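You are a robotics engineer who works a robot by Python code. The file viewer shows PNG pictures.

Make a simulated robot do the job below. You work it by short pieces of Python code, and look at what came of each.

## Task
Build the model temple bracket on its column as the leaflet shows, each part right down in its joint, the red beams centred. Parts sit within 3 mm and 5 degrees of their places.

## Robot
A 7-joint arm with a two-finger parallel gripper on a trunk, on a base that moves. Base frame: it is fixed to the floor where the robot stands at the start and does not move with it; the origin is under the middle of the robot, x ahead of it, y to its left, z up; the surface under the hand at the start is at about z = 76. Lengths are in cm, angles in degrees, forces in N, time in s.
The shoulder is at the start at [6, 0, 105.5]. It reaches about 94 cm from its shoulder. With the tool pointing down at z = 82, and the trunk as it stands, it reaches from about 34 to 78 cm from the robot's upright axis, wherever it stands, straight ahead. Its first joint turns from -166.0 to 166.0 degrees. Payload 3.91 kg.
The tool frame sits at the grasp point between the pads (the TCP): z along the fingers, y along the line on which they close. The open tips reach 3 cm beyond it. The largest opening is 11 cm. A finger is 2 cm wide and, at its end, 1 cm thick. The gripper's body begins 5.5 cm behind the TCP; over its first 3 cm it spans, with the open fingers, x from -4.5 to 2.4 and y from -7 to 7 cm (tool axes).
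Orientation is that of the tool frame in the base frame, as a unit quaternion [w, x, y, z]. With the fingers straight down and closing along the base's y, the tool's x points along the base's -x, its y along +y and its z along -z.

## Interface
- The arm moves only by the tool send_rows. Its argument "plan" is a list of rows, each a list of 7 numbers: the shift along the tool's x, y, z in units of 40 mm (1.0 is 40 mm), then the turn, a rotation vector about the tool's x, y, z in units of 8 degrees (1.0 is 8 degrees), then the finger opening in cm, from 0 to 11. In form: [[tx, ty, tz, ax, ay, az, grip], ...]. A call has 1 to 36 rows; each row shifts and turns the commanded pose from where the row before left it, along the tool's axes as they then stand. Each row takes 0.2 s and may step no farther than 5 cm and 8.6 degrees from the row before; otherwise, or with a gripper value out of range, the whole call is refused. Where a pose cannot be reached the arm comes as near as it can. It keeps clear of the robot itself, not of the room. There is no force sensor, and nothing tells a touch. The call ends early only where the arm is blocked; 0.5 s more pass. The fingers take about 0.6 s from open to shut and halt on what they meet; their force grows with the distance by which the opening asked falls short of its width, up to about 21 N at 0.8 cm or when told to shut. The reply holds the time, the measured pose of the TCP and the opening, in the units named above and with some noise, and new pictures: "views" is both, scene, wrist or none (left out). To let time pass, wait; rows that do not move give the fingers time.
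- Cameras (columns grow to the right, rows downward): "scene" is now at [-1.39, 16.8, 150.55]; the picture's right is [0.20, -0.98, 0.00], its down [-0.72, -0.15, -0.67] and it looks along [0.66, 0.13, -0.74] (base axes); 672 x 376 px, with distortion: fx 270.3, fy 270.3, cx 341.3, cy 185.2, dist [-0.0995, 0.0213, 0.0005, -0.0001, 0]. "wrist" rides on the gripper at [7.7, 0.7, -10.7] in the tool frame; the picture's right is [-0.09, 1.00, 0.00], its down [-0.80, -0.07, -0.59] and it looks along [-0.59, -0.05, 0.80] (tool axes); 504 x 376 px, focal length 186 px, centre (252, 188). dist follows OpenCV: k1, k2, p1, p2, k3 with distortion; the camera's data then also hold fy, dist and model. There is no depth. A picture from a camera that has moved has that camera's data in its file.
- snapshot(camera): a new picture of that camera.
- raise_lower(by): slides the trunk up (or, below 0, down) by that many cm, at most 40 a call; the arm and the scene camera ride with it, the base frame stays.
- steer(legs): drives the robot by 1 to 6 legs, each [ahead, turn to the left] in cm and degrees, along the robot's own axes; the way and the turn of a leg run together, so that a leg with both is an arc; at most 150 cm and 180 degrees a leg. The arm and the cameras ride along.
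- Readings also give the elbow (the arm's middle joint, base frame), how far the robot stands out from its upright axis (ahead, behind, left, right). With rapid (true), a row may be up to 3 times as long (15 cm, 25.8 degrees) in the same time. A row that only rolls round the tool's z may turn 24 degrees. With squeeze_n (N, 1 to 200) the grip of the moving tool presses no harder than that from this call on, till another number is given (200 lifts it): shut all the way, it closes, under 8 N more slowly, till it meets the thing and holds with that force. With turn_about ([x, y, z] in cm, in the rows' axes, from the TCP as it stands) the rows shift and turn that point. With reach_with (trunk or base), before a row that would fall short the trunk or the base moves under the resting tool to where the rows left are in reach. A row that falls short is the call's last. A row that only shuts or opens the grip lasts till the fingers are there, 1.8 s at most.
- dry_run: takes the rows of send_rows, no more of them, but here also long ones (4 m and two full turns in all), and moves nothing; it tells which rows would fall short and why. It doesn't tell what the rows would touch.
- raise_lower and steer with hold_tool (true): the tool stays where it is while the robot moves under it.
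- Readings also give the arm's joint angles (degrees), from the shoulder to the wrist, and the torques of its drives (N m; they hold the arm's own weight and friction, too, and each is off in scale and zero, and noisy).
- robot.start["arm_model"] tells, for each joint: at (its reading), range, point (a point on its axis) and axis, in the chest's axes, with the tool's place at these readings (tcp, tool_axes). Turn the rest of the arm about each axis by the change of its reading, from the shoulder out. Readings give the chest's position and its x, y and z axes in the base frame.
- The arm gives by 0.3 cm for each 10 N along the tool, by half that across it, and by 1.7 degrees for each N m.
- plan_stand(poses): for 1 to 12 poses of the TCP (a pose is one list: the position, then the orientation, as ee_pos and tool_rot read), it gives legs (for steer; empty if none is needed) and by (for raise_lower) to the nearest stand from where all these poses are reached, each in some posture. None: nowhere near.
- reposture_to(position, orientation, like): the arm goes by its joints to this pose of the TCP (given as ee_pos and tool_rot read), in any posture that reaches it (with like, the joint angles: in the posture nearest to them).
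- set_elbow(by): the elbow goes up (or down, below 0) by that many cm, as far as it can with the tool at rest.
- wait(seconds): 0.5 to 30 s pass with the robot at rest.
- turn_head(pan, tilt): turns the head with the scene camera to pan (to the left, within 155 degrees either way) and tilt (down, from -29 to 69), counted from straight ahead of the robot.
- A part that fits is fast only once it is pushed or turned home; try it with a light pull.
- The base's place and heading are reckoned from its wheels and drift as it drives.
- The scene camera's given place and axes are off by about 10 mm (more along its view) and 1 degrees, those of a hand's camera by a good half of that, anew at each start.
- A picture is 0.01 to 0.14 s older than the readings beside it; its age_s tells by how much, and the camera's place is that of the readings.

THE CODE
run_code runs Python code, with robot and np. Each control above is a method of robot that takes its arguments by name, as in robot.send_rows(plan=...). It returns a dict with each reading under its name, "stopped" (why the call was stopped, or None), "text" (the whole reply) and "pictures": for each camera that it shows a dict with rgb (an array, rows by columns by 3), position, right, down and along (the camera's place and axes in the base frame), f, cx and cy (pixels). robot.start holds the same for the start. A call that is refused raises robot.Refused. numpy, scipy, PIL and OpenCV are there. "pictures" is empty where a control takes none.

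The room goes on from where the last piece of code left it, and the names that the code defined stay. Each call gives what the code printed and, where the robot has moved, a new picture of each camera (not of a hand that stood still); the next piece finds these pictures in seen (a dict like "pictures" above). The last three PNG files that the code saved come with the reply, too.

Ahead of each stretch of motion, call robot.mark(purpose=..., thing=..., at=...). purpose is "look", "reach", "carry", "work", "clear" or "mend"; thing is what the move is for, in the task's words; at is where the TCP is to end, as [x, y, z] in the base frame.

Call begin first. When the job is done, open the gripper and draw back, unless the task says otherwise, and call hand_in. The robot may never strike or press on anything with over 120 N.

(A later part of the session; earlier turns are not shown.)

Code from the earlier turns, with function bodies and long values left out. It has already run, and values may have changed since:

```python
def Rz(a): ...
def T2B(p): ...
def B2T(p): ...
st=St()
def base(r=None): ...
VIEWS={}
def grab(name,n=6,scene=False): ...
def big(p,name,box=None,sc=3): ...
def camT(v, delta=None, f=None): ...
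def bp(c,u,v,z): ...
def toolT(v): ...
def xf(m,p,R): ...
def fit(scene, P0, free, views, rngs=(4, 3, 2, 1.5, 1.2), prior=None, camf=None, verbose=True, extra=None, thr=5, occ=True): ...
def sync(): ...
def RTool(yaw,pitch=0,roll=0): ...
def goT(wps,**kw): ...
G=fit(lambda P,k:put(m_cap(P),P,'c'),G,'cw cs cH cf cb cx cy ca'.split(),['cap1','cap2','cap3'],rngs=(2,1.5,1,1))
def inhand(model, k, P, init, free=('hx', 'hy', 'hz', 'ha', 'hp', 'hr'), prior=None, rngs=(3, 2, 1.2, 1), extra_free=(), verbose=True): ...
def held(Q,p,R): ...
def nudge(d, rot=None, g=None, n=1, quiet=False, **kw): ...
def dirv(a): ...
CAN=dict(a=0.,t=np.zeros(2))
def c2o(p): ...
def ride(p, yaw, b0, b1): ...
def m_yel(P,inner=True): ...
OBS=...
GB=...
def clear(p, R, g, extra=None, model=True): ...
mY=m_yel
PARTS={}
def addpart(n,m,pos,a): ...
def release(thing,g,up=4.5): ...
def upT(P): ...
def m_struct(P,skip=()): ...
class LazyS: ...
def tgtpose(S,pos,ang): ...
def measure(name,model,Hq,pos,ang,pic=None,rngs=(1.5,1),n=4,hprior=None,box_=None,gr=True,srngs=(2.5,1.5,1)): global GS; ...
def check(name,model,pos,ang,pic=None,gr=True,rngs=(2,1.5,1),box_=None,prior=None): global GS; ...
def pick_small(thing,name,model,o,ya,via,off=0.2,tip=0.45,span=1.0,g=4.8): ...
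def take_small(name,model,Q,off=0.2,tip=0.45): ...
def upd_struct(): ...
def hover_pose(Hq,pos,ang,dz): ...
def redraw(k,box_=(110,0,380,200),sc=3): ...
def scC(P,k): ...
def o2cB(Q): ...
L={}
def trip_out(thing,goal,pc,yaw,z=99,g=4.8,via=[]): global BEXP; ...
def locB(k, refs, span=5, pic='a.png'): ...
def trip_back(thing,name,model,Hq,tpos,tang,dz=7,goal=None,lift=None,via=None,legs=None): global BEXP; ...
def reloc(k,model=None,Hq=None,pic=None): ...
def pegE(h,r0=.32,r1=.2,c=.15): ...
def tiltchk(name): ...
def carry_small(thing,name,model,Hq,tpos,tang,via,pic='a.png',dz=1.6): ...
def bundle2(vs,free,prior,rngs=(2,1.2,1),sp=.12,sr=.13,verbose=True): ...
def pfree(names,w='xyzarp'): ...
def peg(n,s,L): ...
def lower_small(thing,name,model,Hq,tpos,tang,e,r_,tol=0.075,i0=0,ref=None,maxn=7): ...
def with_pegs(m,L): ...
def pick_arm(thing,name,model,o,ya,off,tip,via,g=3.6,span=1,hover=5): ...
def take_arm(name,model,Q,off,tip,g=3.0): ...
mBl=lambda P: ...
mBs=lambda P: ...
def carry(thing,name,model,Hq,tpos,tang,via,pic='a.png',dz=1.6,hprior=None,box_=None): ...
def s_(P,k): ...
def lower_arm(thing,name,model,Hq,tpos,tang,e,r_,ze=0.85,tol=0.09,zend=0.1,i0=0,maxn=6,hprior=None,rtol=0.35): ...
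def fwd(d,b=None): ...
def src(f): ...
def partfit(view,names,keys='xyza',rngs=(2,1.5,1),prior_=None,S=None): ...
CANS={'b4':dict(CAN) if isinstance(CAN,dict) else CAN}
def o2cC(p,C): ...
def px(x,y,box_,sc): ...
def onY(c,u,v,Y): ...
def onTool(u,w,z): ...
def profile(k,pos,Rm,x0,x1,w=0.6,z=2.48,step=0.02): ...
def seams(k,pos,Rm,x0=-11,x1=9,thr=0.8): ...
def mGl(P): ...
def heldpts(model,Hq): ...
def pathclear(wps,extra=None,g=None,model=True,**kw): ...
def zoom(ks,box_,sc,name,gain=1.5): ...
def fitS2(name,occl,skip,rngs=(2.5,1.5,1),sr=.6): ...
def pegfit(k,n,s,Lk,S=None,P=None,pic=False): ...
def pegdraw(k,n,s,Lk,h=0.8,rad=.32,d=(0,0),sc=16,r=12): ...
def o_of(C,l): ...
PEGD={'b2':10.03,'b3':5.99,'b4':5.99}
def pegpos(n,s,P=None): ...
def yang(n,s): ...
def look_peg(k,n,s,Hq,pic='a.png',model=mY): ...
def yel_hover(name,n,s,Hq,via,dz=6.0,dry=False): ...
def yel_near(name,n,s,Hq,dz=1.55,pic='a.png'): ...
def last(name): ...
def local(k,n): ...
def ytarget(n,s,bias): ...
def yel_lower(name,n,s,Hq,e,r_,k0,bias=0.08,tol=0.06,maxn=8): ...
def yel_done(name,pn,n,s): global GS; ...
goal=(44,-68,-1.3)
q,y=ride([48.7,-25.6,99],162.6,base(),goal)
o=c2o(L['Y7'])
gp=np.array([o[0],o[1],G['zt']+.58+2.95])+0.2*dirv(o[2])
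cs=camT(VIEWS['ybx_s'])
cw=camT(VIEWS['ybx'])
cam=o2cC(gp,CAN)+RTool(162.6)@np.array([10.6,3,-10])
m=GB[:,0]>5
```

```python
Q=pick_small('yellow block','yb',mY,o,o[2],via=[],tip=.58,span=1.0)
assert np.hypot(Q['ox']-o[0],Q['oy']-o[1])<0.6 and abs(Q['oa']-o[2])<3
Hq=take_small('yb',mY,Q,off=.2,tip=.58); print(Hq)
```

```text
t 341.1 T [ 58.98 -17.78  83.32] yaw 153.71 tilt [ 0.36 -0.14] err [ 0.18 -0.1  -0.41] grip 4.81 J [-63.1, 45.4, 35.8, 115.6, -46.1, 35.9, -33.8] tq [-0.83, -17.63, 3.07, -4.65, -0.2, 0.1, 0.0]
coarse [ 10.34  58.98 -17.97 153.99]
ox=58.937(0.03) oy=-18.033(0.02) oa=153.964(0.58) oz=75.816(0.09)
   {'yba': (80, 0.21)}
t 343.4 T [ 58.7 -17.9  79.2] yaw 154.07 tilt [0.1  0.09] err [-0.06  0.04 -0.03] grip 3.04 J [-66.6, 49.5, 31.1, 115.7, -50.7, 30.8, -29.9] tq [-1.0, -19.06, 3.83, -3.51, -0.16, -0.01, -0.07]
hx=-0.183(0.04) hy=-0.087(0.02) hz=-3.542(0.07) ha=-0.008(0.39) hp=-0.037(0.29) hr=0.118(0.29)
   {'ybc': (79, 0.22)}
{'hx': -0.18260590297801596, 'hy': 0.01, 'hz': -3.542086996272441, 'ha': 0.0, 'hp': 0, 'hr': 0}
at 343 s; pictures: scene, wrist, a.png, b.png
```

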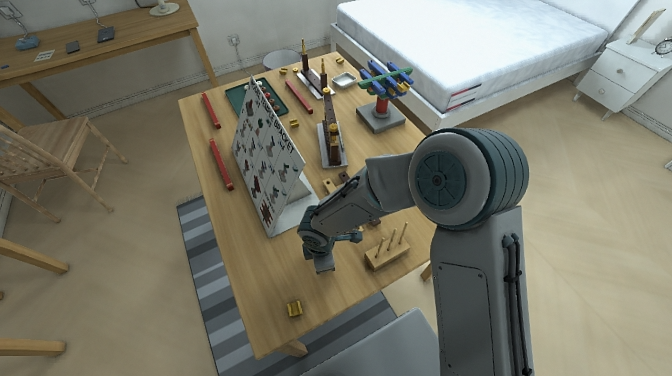

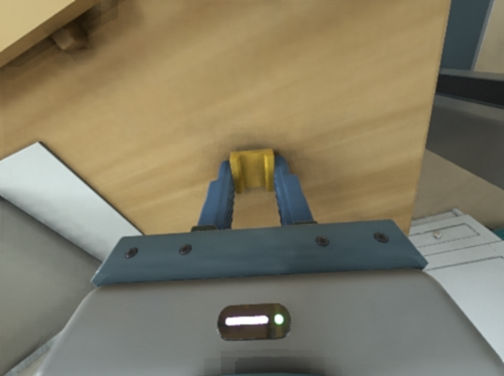

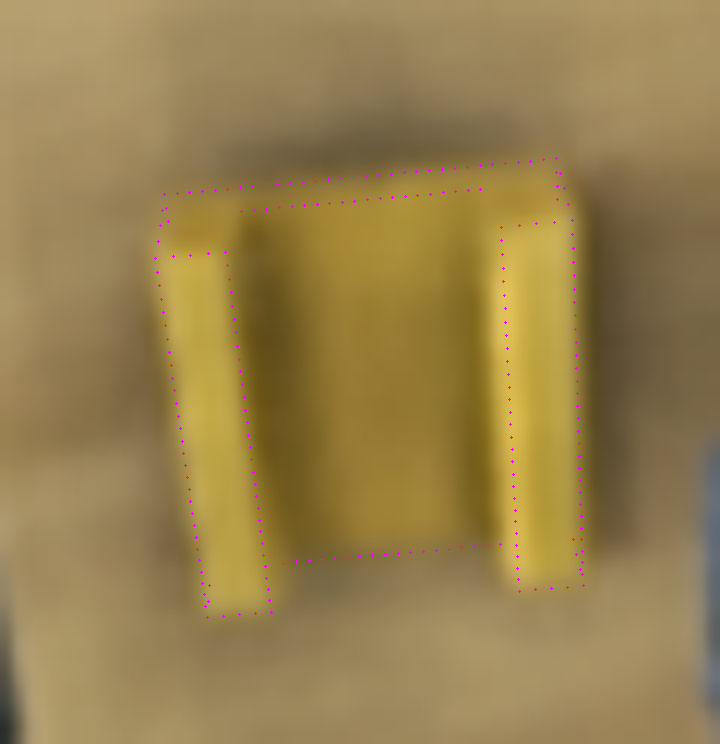

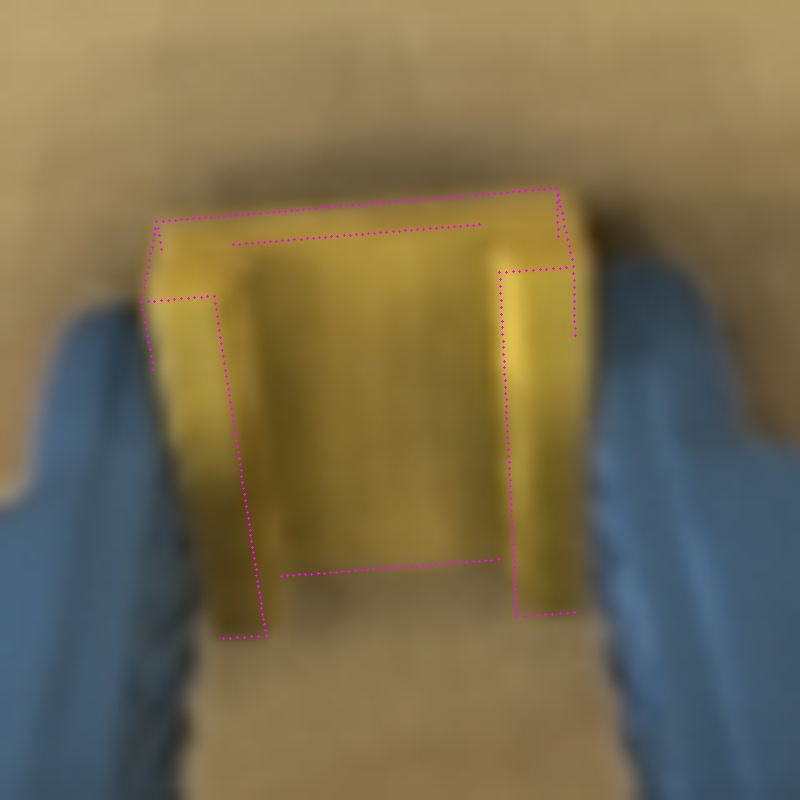

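```python
G.update(b2_y=-0.125,b4_y=-0.115,b3_y=-0.105,b4_x=5.96,b4_a=90.0)
def yel_back(name,n,s,Hq,goal=None,dz=6.5):
    S=trip_back('yellow block',name,mY,Hq,pegpos(n,s),yang(n,s),dz=dz,goal=goal)
    v=VIEWS[name]; p,R=toolT(v); v['occ']=xf(mY(G),*held(Hq,p,R))[1]; v['S']=S; v['parts']=list(PARTS)
    _=partfit(name,['b2','b3','b4','g2'],'xya',S=S)
    print('peg seen',pegfit(name,n,s,'Ll' if n=='b2' else 'Ls'),'model',pegpos(n,s).round(2))
yel_back('ybh','b4',-1,Hq)
```

```text
t 347.6 T [ 78.63 -32.04 105.42] yaw 167.88 tilt [0.17 0.08] err [-0.34  0.21 -0.13] grip 3.04 J [-7.0, 17.8, 61.3, 115.7, -19.1, 58.1, -100.9] tq [-0.54, -9.96, 1.9, -7.37, -0.11, -0.1, -0.03]
stop None leg 2 base [143.65 -24.43  77.9 ] chest z [-0.0002, 0.0003, 1.0]
t 357.1 T [117.61   8.05 105.41] yaw -103.25 tilt [ 0.13 -0.16] err [-0.57 -0.77 -0.13] grip 3.04 J [0.0, 12.4, 63.9, 118.7, -13.4, 56.7, -107.8] tq [-1.1, -7.44, 0.7, -8.16, -0.12, 0.07, -0.04]
coarse [  8.59 111.47  16.   -11.45]
px=111.464(0.02) py=15.998(0.02) pa=-11.275(0.21) zt=75.860(0.02) sr=0.075(0.08) sp=0.082(0.08) wx=-0.001(0.02) wy=0.042(0.02) wa=0.170(0.22)
   {'ybh': (768, 0.43)}
CAN -8.23 [12.25 13.24]
base canonical [135.43 -18.48  86.13]
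b2 {'x': (-0.02, 0.01), 'y': (-0.11, 0.02), 'a': (90.43, 0.1)} 81
b3 {'x': (-5.97, 0.01), 'y': (-0.1, 0.02), 'a': (89.89, 0.14)} 98
b4 {'x': (5.97, 0.01), 'y': (-0.09, 0.01), 'a': (89.85, 0.12)} 85
g2 {'x': (-0.02, 0.01), 'y': (-0.08, 0.01), 'a': (179.98, 0.06)} 158
peg seen (array([0.02, 0.02]), array([ 5.94, -6.1 ]), array([237., 136.])) model [ 5.96 -6.1  19.8 ]
at 357 s; pictures: scene, wrist, a.png
```

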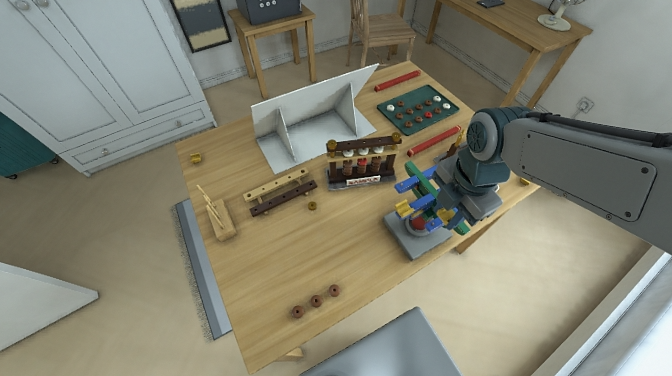

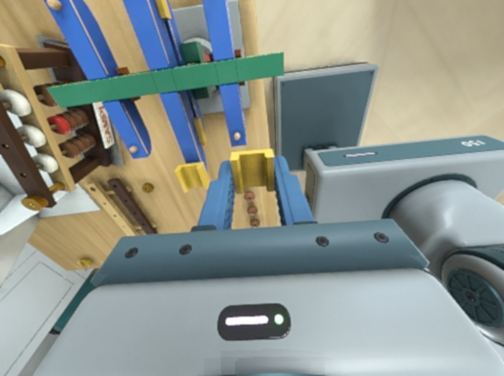

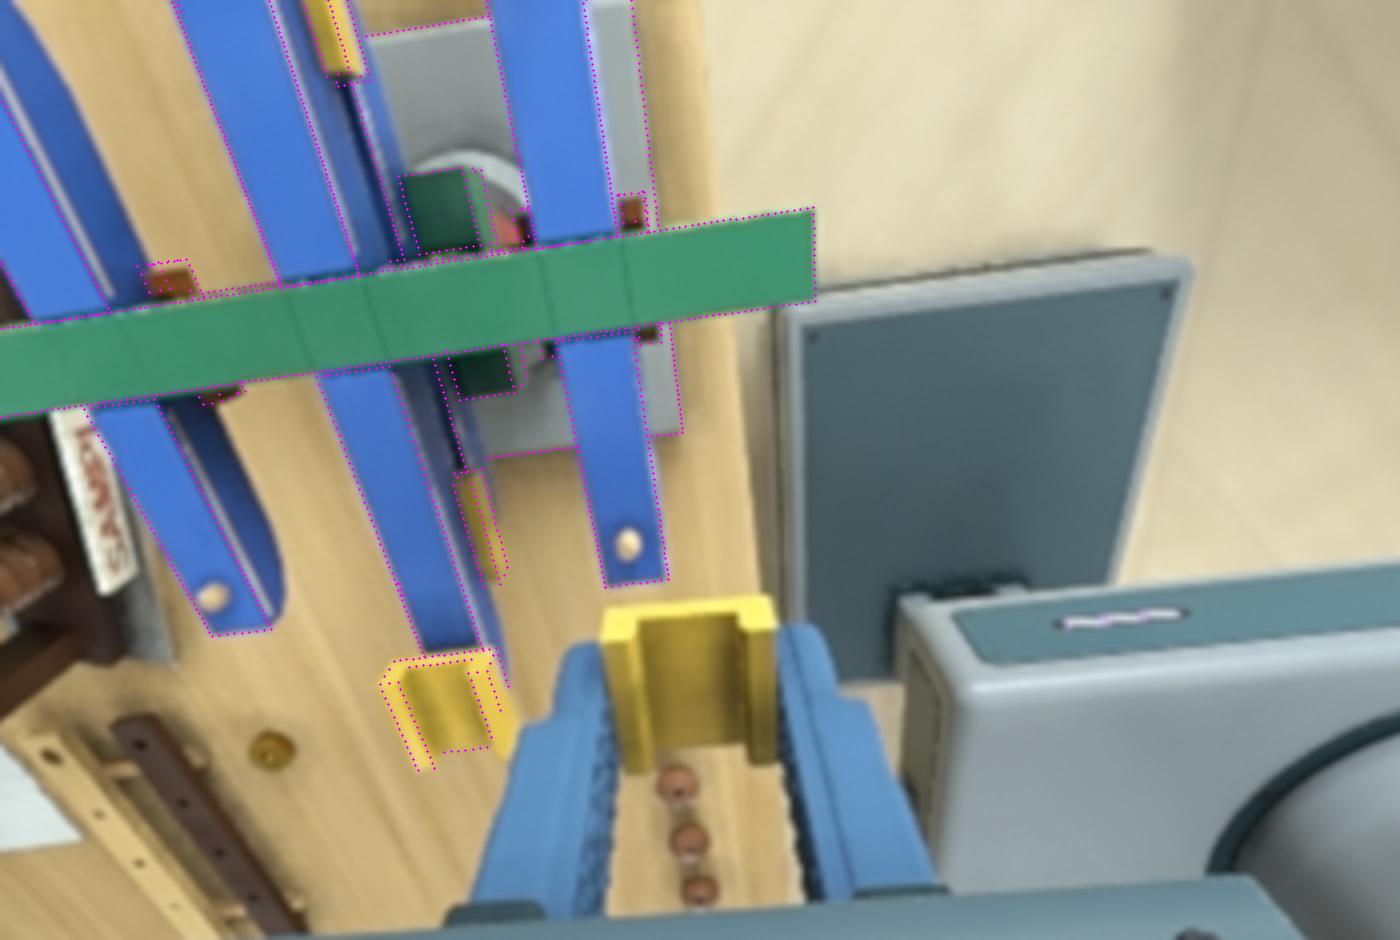

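```python
def hfit(k,H0,sz=.3):
    Q,scn=inhand(lambda P:m_yel(P,False),k,G,H0,free=('hx','hy','hz'),prior=dict(hx=.3,hy=.1,hz=sz),rngs=(2,1.2,1),verbose=False)
    print(k,{f:(round(Q[f],3),round(float(fit.sd[f]),3)) for f in('hx','hy','hz')},len(fit.M[k]['ei'])); return Q
Ha=dict(hx=.13,hy=.01,hz=-3.72,ha=0,hp=0,hr=0)
for k in('yah','yam','yan'): hfit(k,Ha)
Qh=hfit('ybh',Hq)
fr,pr=pfree(['b2','b3','b4','g2'],'xya'); Qb,scn=bundle2(['yak','ybh'],fr,pr)
```

```text
yah {'hx': (0.097, 0.045), 'hy': (0.003, 0.02), 'hz': (-3.649, 0.076)} 56
yam {'hx': (0.111, 0.045), 'hy': (0.005, 0.019), 'hz': (-3.666, 0.079)} 56
yan {'hx': (0.103, 0.046), 'hy': (0.006, 0.019), 'hz': (-3.653, 0.081)} 56
ybh {'hx': (-0.222, 0.037), 'hy': (-0.011, 0.016), 'hz': (-3.459, 0.066)} 60
  b2 x=-0.01(0.01) y=-0.15(0.01) a=90.28(0.10)
  b3 x=-5.98(0.01) y=-0.11(0.01) a=89.82(0.12)
  b4 x=6.01(0.01) y=-0.16(0.01) a=89.77(0.12)
  g2 x=-0.07(0.02) y=-0.09(0.01) a=179.71(0.08)
{}
{'yak': [75.65, 0.08, -0.02, 0.23], 'ybh': [75.8, -0.11, -0.01, 0.29]}
at 357 s; pictures: none, as the robot has not moved
```

```python
Hq.update(hz=-3.51,hx=-0.195,hy=0.005)
G.update(b2_a=90.3,b4_a=89.82,b4_x=5.975,b4_y=-0.11,b3_a=89.85,g2_y=-0.08)
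HY=dict(hx=.1,hy=.01,hz=.02,ha=.2,hp=.3,hr=.1)
def pegloc(lo,n,s): return np.r_[lo[:2]+s*PEGD[n]*dirv(lo[2])[:2],pegpos(n,s)[2]]
def ymeas(k,n,s,Hq,pic=None,gr=True,srngs=(2.5,1.5,1)):
    H,e,r_=measure(k,mY,Hq,pegpos(n,s),yang(n,s),pic,gr=gr,srngs=srngs,hprior=HY)
    lo=local(k,n); t,m=tiltchk(k); RS=Rz(GS['pa']+GS['wa'])
    es=RS.T@e-(pegloc(lo,n,s)-pegpos(n,s))
    print('   arm',lo.round(2).tolist(),'tilt',t.round(2),m,'| off peg: x %.2f out %.2f z %.2f'%(es[0],es[1]*s,es[2]))
    return dict(H=H,es=es,r=r_,lo=lo,t=t,m=m,RS=RS,k=k)
def yel_near(name,n,s,Hq,dz=1.5,pic='a.png',bias=0.06):
    sync(); tp,tR=hover_pose(Hq,ytarget(n,s,bias),yang(n,s),dz)
    robot.mark(purpose='carry',thing='yellow block',at=list(T2B(tp-[0,0,dz])))
    d=tp-B2T(st.p); w=[(tp+[0,0,1.5],tR,None)] if np.hypot(*d[:2])>0.8 else []
    r=goT(w+[(tp,tR,None)],vmax=2,blend=1.5,quiet=True); assert not r['stopped']
    return ymeas(name,n,s,Hq,pic,srngs=(4,2.5,1.5,1))
def yel_lower(name,n,s,Hq,M,bias=0.07,tol=0.06,maxn=8):
    robot.mark(purpose='work',thing='yellow block',at=list(st.p-[0,0,M['es'][2]]))
    ref=M; i=0
    while True:
        es=M['es']-[0,s*bias,0]; e=M['RS']@es; z=es[2]; good=abs(es[0])<tol and -tol<es[1]*s<tol+0.04
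        if z>1.25 or (not good and z>0.82):
            dz=-(z-1.0) if z>1.25 else -max(0,min(0.06,z-0.9))
            nudge([-e[0]*.75,-e[1]*.75,dz],rot=[0,0,-M['r'][2]*.7],n=1,quiet=True)
        elif z>0.66: nudge([-e[0]*.3,-e[1]*.3,-(z-0.48)],n=2,quiet=True)
        elif z>0.24:
            d=M['RS']@M['es']; nudge([-d[0]*.5,-d[1]*.5,-(z-0.15)],n=2,quiet=True)
        else: return True,M
        i+=1; M=ymeas('%s%d'%(name,i),n,s,Hq)
        if M['es'][2]>0.85: ref=M; upd_struct()
        elif np.abs(M['t']-ref['t']).max()>0.55 or np.abs(M['lo']-ref['lo'])[:2].max()>0.09 or M['m']<0.85*ref['m']: print('CONTACT?'); return False,M
        if i>=maxn or abs(M['H']['hx']-Hq['hx'])>0.12: print('CHECK'); return False,M
M=yel_near('ybm','b4',-1,Hq)
```

```text
hand [-0.19, 0.01, -3.51, -0.0, 0.09, -0.01] 78 | col [111.41, 16.15, -10.89, 75.72, 0.31, -0.02, 0.03, 0.03, -0.15] 705 
   ERR [ 0.03 -0.1   1.51] rot [-0.06  0.13 -0.26] tq [-0.81, -10.35, 1.78, -7.05]
   arm [5.97, -0.11, 89.67] tilt [ 0.29 -0.15] 708 | off peg: x 0.07 out 0.09 z 1.51
at 359 s; pictures: scene, wrist, a.png
```

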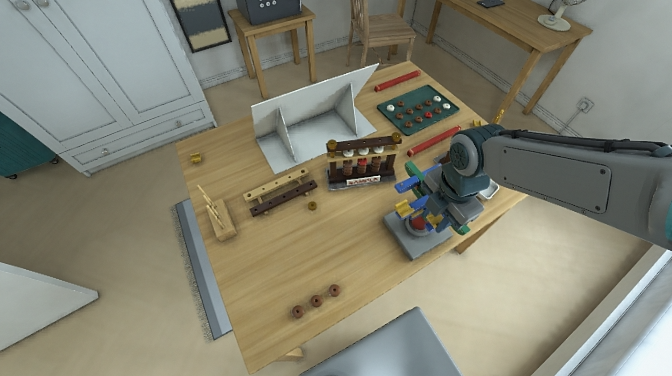

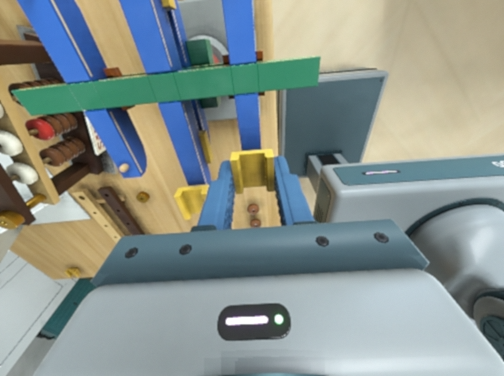

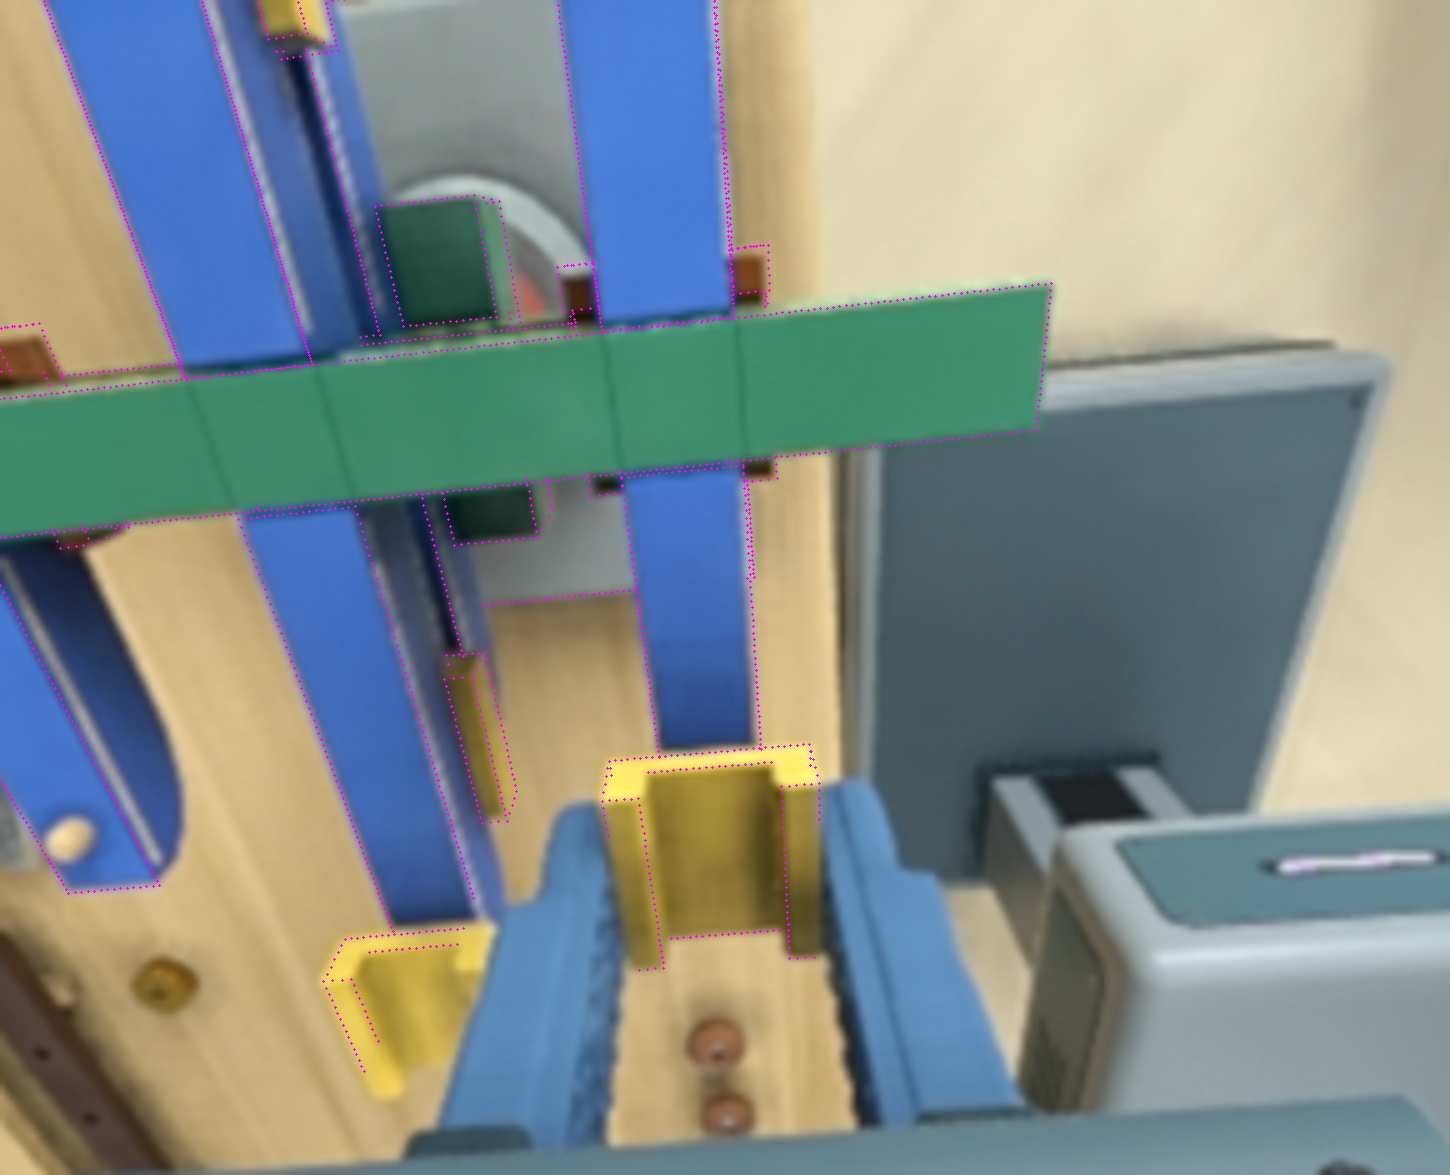

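```python
ok,M=yel_lower('ybl','b4',-1,Hq,M); print(ok)
M=ymeas(M['k'],'b4',-1,Hq,'a.png',gr=False)
```

```text
hand [-0.19, 0.01, -3.51, -0.01, 0.09, -0.0] 79 | col [111.43, 16.13, -10.71, 75.81, 0.22, -0.02, 0.04, 0.03, -0.42] 711 
   ERR [ 0.14 -0.    0.94] rot [-0.05  0.15  0.24] tq [-0.77, -11.16, 2.01, -6.44]
   arm [5.97, -0.11, 89.64] tilt [ 0.18 -0.19] 715 | off peg: x 0.16 out -0.03 z 0.94
 hand [-0.19, 0.01, -3.5, -0.0, 0.08, -0.01] 78 | col [111.47, 16.19, -11.41, 75.85, 0.21, -0.26, 0.03, 0.02, 0.32] 714 
   ERR [-0.08 -0.13  0.93] rot [-0.03  0.25  0.22] tq [-0.97, -10.11, 1.43, -7.11]
   arm [5.95, -0.11, 89.25] tilt [ 0.15 -0.16] 698 | off peg: x 0.03 out 0.14 z 0.93
 hand [-0.19, 0.01, -3.5, -0.0, 0.08, -0.01] 80 | col [111.44, 16.1, -11.55, 75.82, 0.1, -0.33, 0.02, 0.01, 0.45] 696 
   ERR [-0.13 -0.12  0.48] rot [0.04 0.42 0.21] tq [-0.64, -10.67, 1.97, -6.49]
   arm [5.97, -0.12, 89.78] tilt [ 0.1  -0.24] 694 | off peg: x -0.10 out 0.14 z 0.48
 hand [-0.19, 0.01, -3.5, -0.0, 0.09, -0.0] 80 | col [111.45, 16.01, -11.44, 75.79, 0.16, -0.32, 0.01, 0.01, 0.48] 690 
   ERR [-0.11 -0.07  0.32] rot [0.08 0.41 0.18] tq [-1.21, -10.63, 1.78, -6.88]
   arm [5.97, -0.12, 89.68] tilt [ 0.2 -0.2] 688 | off peg: x -0.08 out 0.08 z 0.32
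 hand [-0.19, 0.01, -3.5, -0.01, 0.1, -0.0] 83 | col [111.5, 16.08, -11.39, 75.88, -0.03, -0.24, 0.01, -0.0, 0.72] 684 
   ERR [-0.13 -0.08  0.14] rot [ 0.19  0.34 -0.25] tq [-0.08, -10.53, 1.76, -6.36]
   arm [5.98, -0.11, 89.72] tilt [-0.22 -0.16] 682 | off peg: x -0.11 out 0.10 z 0.14
True
 hand [-0.19, 0.01, -3.5, -0.01, 0.1, -0.0] 83 | col [111.5, 16.08, -11.39, 75.88, -0.03, -0.24, 0.01, -0.0, 0.72] 684 
   ERR [-0.13 -0.08  0.14] rot [ 0.19  0.34 -0.25] tq [-0.08, -10.53, 1.76, -6.36]
   arm [5.98, -0.11, 89.72] tilt [-0.22 -0.16] 682 | off peg: x -0.11 out 0.10 z 0.14
at 362 s; pictures: scene, wrist, a.png
```

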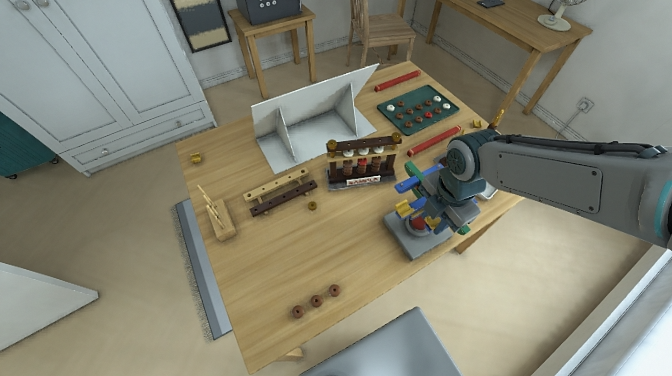

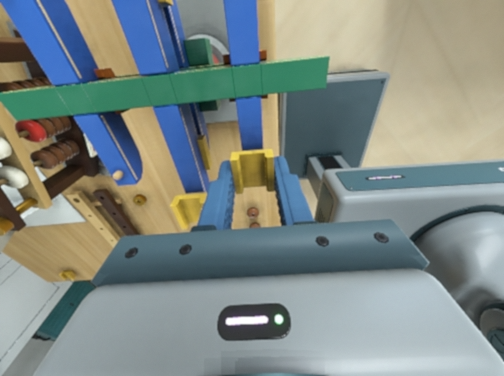

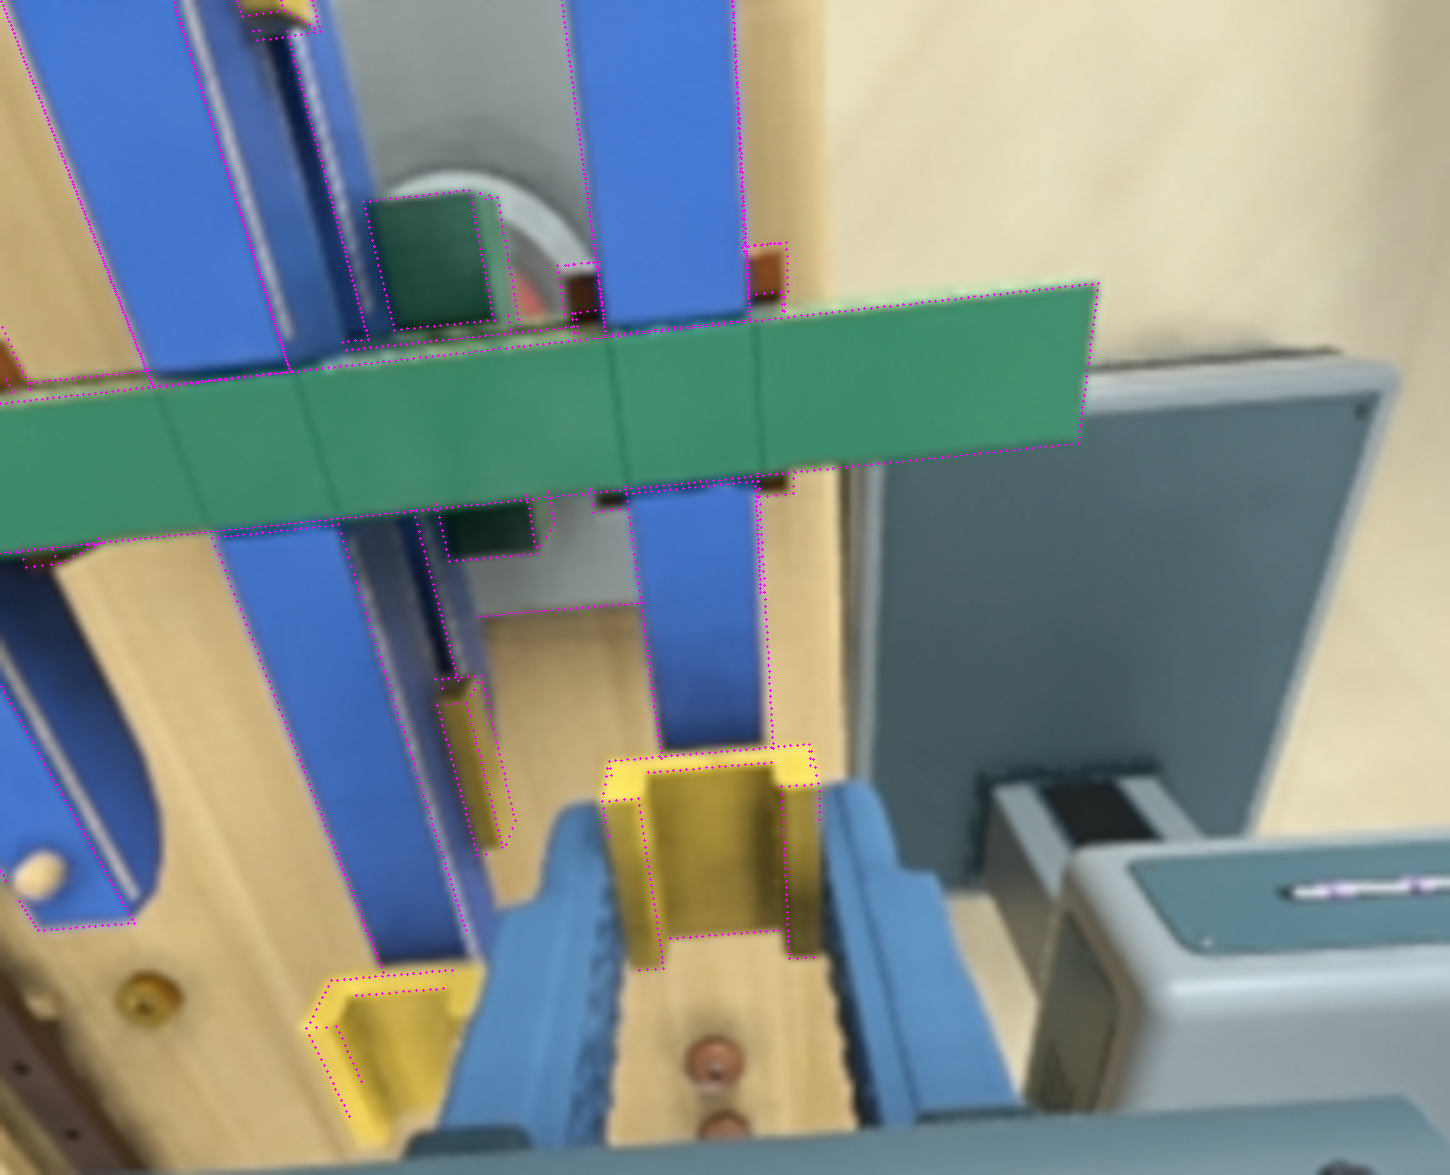

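```python
yel_done('ybk','y4','b4',-1)
```

```text
col [111.43, 16.1, -11.73, 75.78, 0.05, 0.28, 0.06, 0.02, 1.12] SITS {'ex': (-0.08, 0.03), 'ey': (0.02, 0.05), 'ez': (0.05, 0.1), 'ea': (-0.88, 0.6), 'er': (0.51, 0.88), 'ep': (-0.08, 0.9)} 91
(array([-0.01707498,  0.00500859]), 772)
b2 {'x': (-0.02, 0.01), 'y': (-0.12, 0.02), 'a': (90.1, 0.1)} 82
b3 {'x': (-5.96, 0.01), 'y': (-0.07, 0.02), 'a': (90.23, 0.14)} 103
b4 {'x': (5.98, 0.01), 'y': (-0.08, 0.02), 'a': (89.49, 0.14)} 132
g2 {'x': (0.02, 0.01), 'y': (-0.1, 0.01), 'a': (180.36, 0.06)} 118
at 364 s; pictures: scene, wrist, a.png
```

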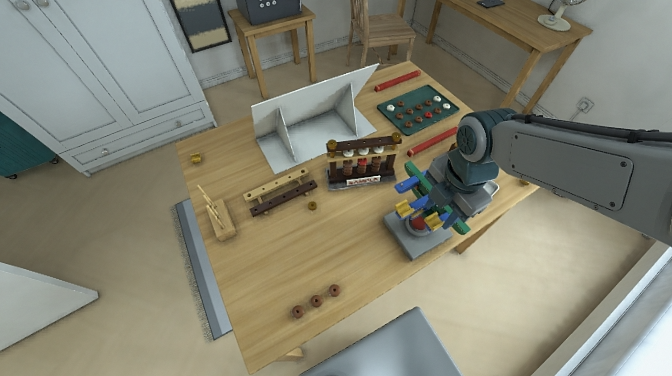

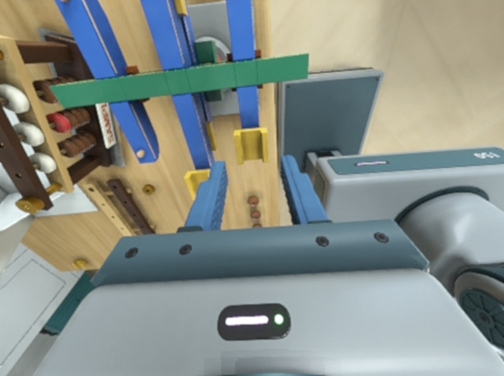

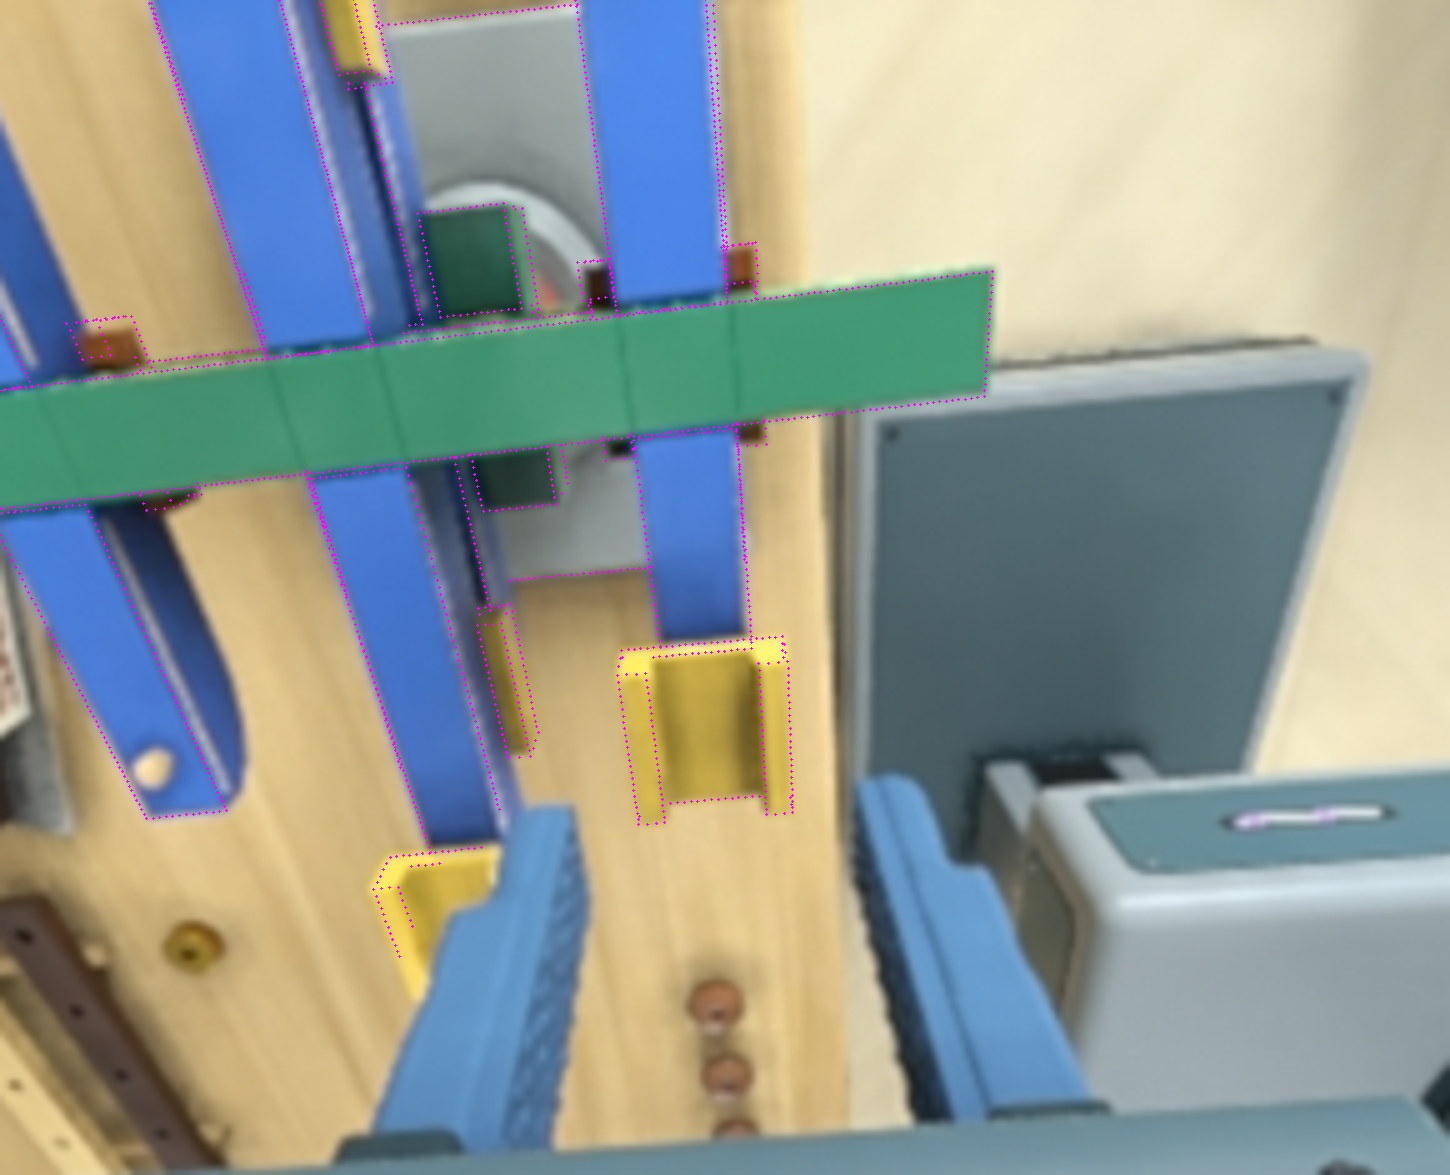

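```python
sync()
goal=(31,-69,-1.3); q,y=ride([36,-33.1,99],77.4,base(),goal); print(o2cC(q,CAN),y); pathclear([(q,y,4.8)]); goT([(q,y,4.8)],dry=True)
trip_out('yellow block',goal,L['Y8'][:2],77.4,z=99,g=4.8)
grab('ycx',scene=True)
locB('ycx',[(mY,L['Y8'])])
```

```text
[ 99.79424726 -11.87540011  99.        ] 156.60000000000002
16 rows {'model': (1.8, [102.0, 4.0, 102.0])}
16 every row is in reach
t 367.4 T [109.3  -12.47  98.81] yaw 156.52 tilt [0.03 0.19] err [-0.01  0.34 -0.19] grip 4.75 J [-49.2, 12.8, 47.0, 127.8, -13.7, 44.1, 26.8] tq [-0.28, -8.64, 0.72, -7.03, -0.09, 0.06, 0.0]
stop None leg 2 base [ 35.42 -55.34 -12.3 ] chest z [0.0019, -0.0225, 0.9997]
t 377.5 T [ 48.09 -21.48  99.01] yaw 66.04 tilt [ 0.36 -0.01] err [ 0.93 -0.43  0.01] grip 4.75 J [-52.3, 17.9, 45.2, 124.2, -17.9, 45.7, 30.5] tq [-0.47, -10.7, 1.03, -6.84, -0.13, 0.02, -0.04]
coarse [ 10.2   46.16 -22.3  -11.  ]
ox=46.085(0.02) oy=-22.265(0.04) oa=-9.800(1.01) oz=75.724(0.14)
   {'ycx': (66, 0.25)}
CAN -9.8 [16.26 16.47]
base canonical [ 31.1  -67.51  -2.5 ]
at 378 s; pictures: scene, wrist, a.png
```

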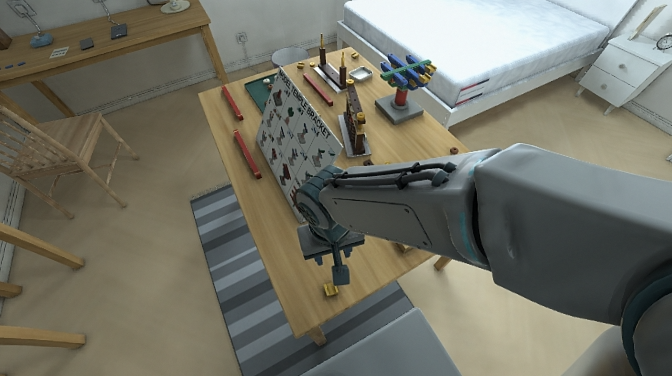

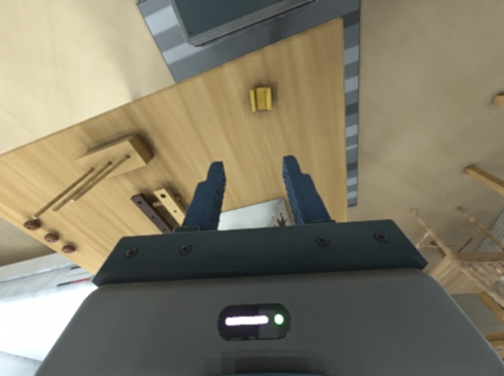

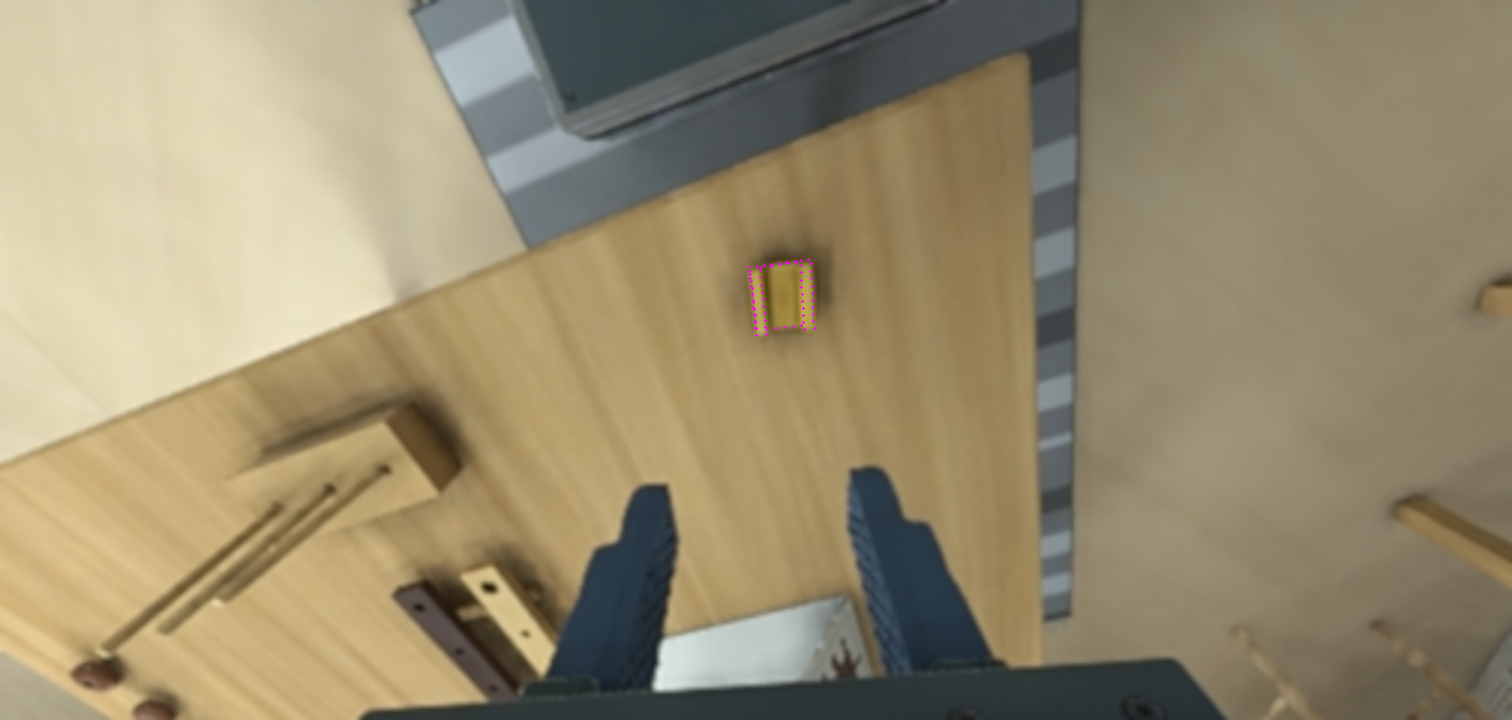

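```python
def edgeang(k,C,a,b):
    c=camT(VIEWS[k]); p=o2cC(bp(c,*a,75.7),C); q=o2cC(bp(c,*b,75.7),C); d=p-q; return np.degrees(np.arctan2(d[1],d[0])),p.round(1),q.round(1)
print(edgeang('b4x',CANS['b4'],(0,45),(283,10)),edgeang('ycx',CAN,(0,154.5),(340,17.5)))
sync(); o=c2o(L['Y8'])
gp=np.array([o[0],o[1],G['zt']+.58+2.95])+0.2*dirv(o[2])
goT([(gp+[0,0,9],o[2],4.8),(gp,None,None)],dry=True)
Q=pick_small('yellow block','yc',mY,o,o[2],via=[],tip=.58,span=1.0)
assert np.hypot(Q['ox']-o[0],Q['oy']-o[1])<0.6 and abs(Q['oa']-o[2])<3
Hq=take_small('yc',mY,Q,off=.2,tip=.58); print(Hq)
```

```text
(np.float64(-1.204153518180577), array([ 66.9, -39.7,  75.7]), array([ 22.6, -38.8,  75.7])) (np.float64(-0.9574595589717789), array([ 87.7, -40. ,  75.7]), array([ 22.8, -38.9,  75.7]))
8 every row is in reach
t 379.9 T [ 46.29 -21.96  83.31] yaw 67.48 tilt [ 0.05 -0.14] err [ 0.13  0.12 -0.42] grip 4.75 J [-71.8, 36.2, 25.8, 129.7, -40.1, 23.4, 51.3] tq [-0.34, -15.13, 1.58, -3.56, -0.03, 0.08, -0.06]
coarse [  8.03  46.09 -22.37  65.56]
ox=46.077(0.02) oy=-22.379(0.03) oa=67.274(0.58) oz=75.732(0.09)
   {'yca': (90, 0.23)}
t 382.0 T [ 46.01 -22.25  79.28] yaw 67.13 tilt [-0.14 -0.05] err [-0.15 -0.06  0.05] grip 3.05 J [-78.3, 41.2, 18.2, 129.8, -45.1, 16.6, 57.0] tq [-0.27, -16.2, 1.23, -2.87, -0.11, 0.04, -0.05]
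hx=0.089(0.04) hy=0.017(0.02) hz=-3.579(0.08) ha=0.152(0.43) hp=0.048(0.30) hr=-0.031(0.29)
   {'ycc': (62, 0.33)}
{'hx': 0.08928627252336012, 'hy': 0.01, 'hz': -3.579240955336894, 'ha': 0.0, 'hp': 0, 'hr': 0}
at 382 s; pictures: scene, wrist, a.png, b.png
```

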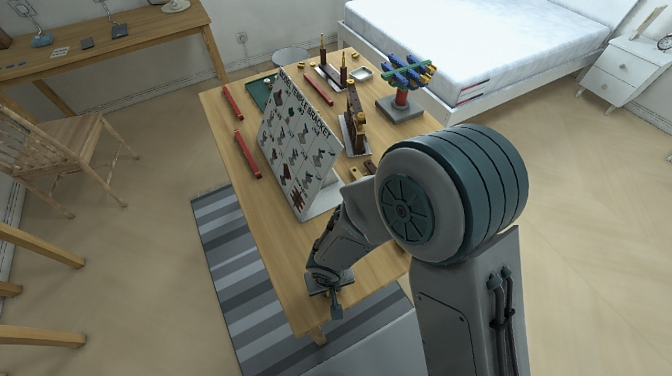

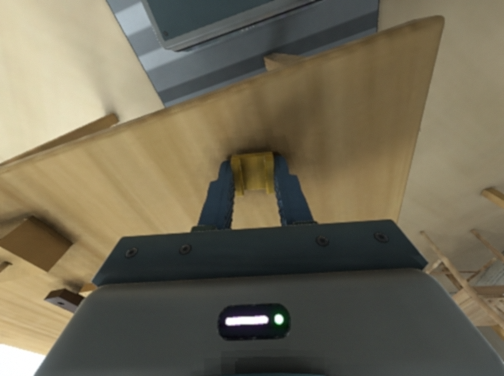

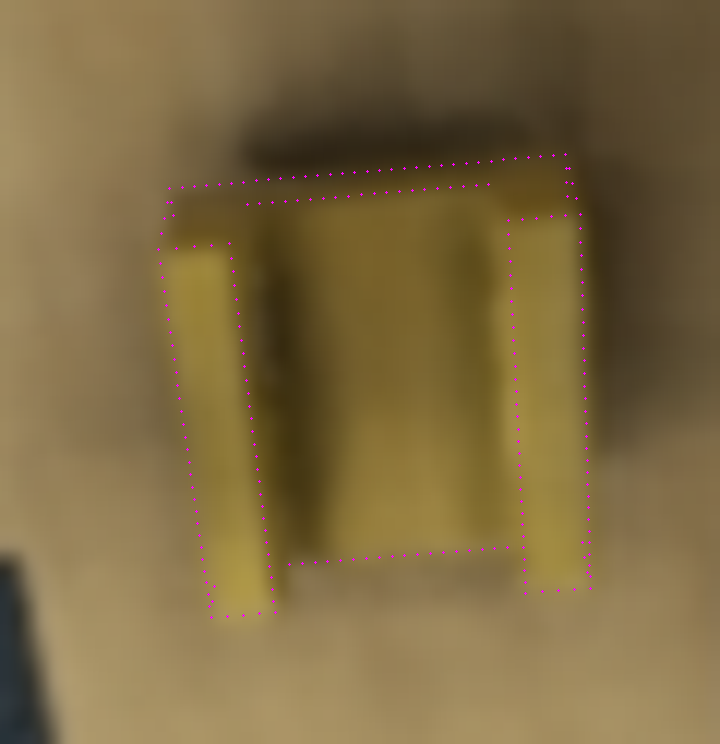

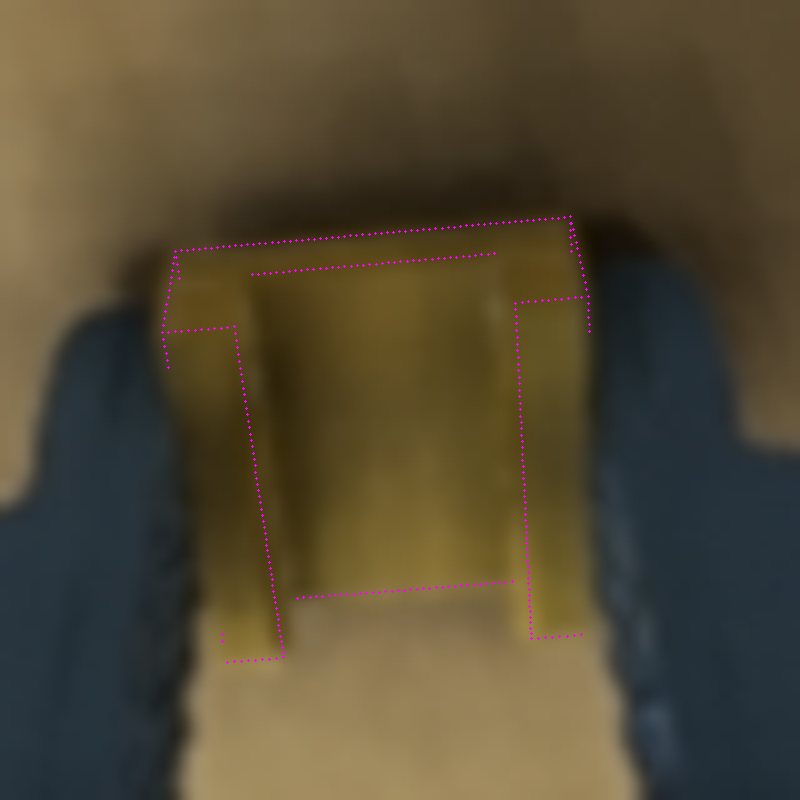

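```python
G.update(b4_a=89.6,b4_y=-0.1)
yel_back('ych','b4',1,Hq,goal=(134.2,-2,89.5))
Qh=hfit('ych',Hq)
```

```text
t 386.9 T [ 65.1  -30.94 105.43] yaw -15.21 tilt [0.05 0.06] err [-0.34 -0.05 -0.15] grip 3.06 J [-31.7, 6.7, 32.6, 121.1, -5.1, 54.4, 69.9] tq [-1.01, -9.28, -0.22, -6.84, -0.22, -0.15, -0.02]
stop None leg 2 base [146.65 -10.05  79.1 ] chest z [-0.0001, -0.0005, 1.0]
t 397.5 T [120.69  18.78 105.18] yaw 76.24 tilt [0.16 0.12] err [-0.78 -0.59 -0.4 ] grip 3.06 J [-29.7, 2.2, 31.2, 124.1, -1.5, 54.1, 64.6] tq [-0.74, -7.94, -0.63, -7.34, -0.24, -0.15, -0.03]
coarse [  7.76 111.81  16.18 -12.2 ]
px=111.951(0.02) py=16.122(0.02) pa=-12.153(0.31) zt=75.779(0.02) sr=-0.353(0.08) sp=0.098(0.08) wx=0.030(0.02) wy=0.018(0.02) wa=0.803(0.31)
   {'ych': (740, 0.4)}
CAN -9.1 [12.71 14.89]
base canonical [136.2   -3.43  88.2 ]
b2 {'x': (-0.01, 0.01), 'y': (-0.14, 0.02), 'a': (89.88, 0.09)} 95
b3 {'x': (-5.97, 0.01), 'y': (-0.09, 0.02), 'a': (90.11, 0.15)} 86
b4 {'x': (5.99, 0.01), 'y': (-0.11, 0.02), 'a': (89.36, 0.16)} 117
g2 {'x': (-0.02, 0.01), 'y': (-0.09, 0.01), 'a': (180.0, 0.07)} 88
peg seen None model [ 6.02  5.89 19.8 ]
ych {'hx': (0.183, 0.047), 'hy': (0.024, 0.025), 'hz': (-3.703, 0.079)} 50
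at 398 s; pictures: scene, wrist, a.png
```

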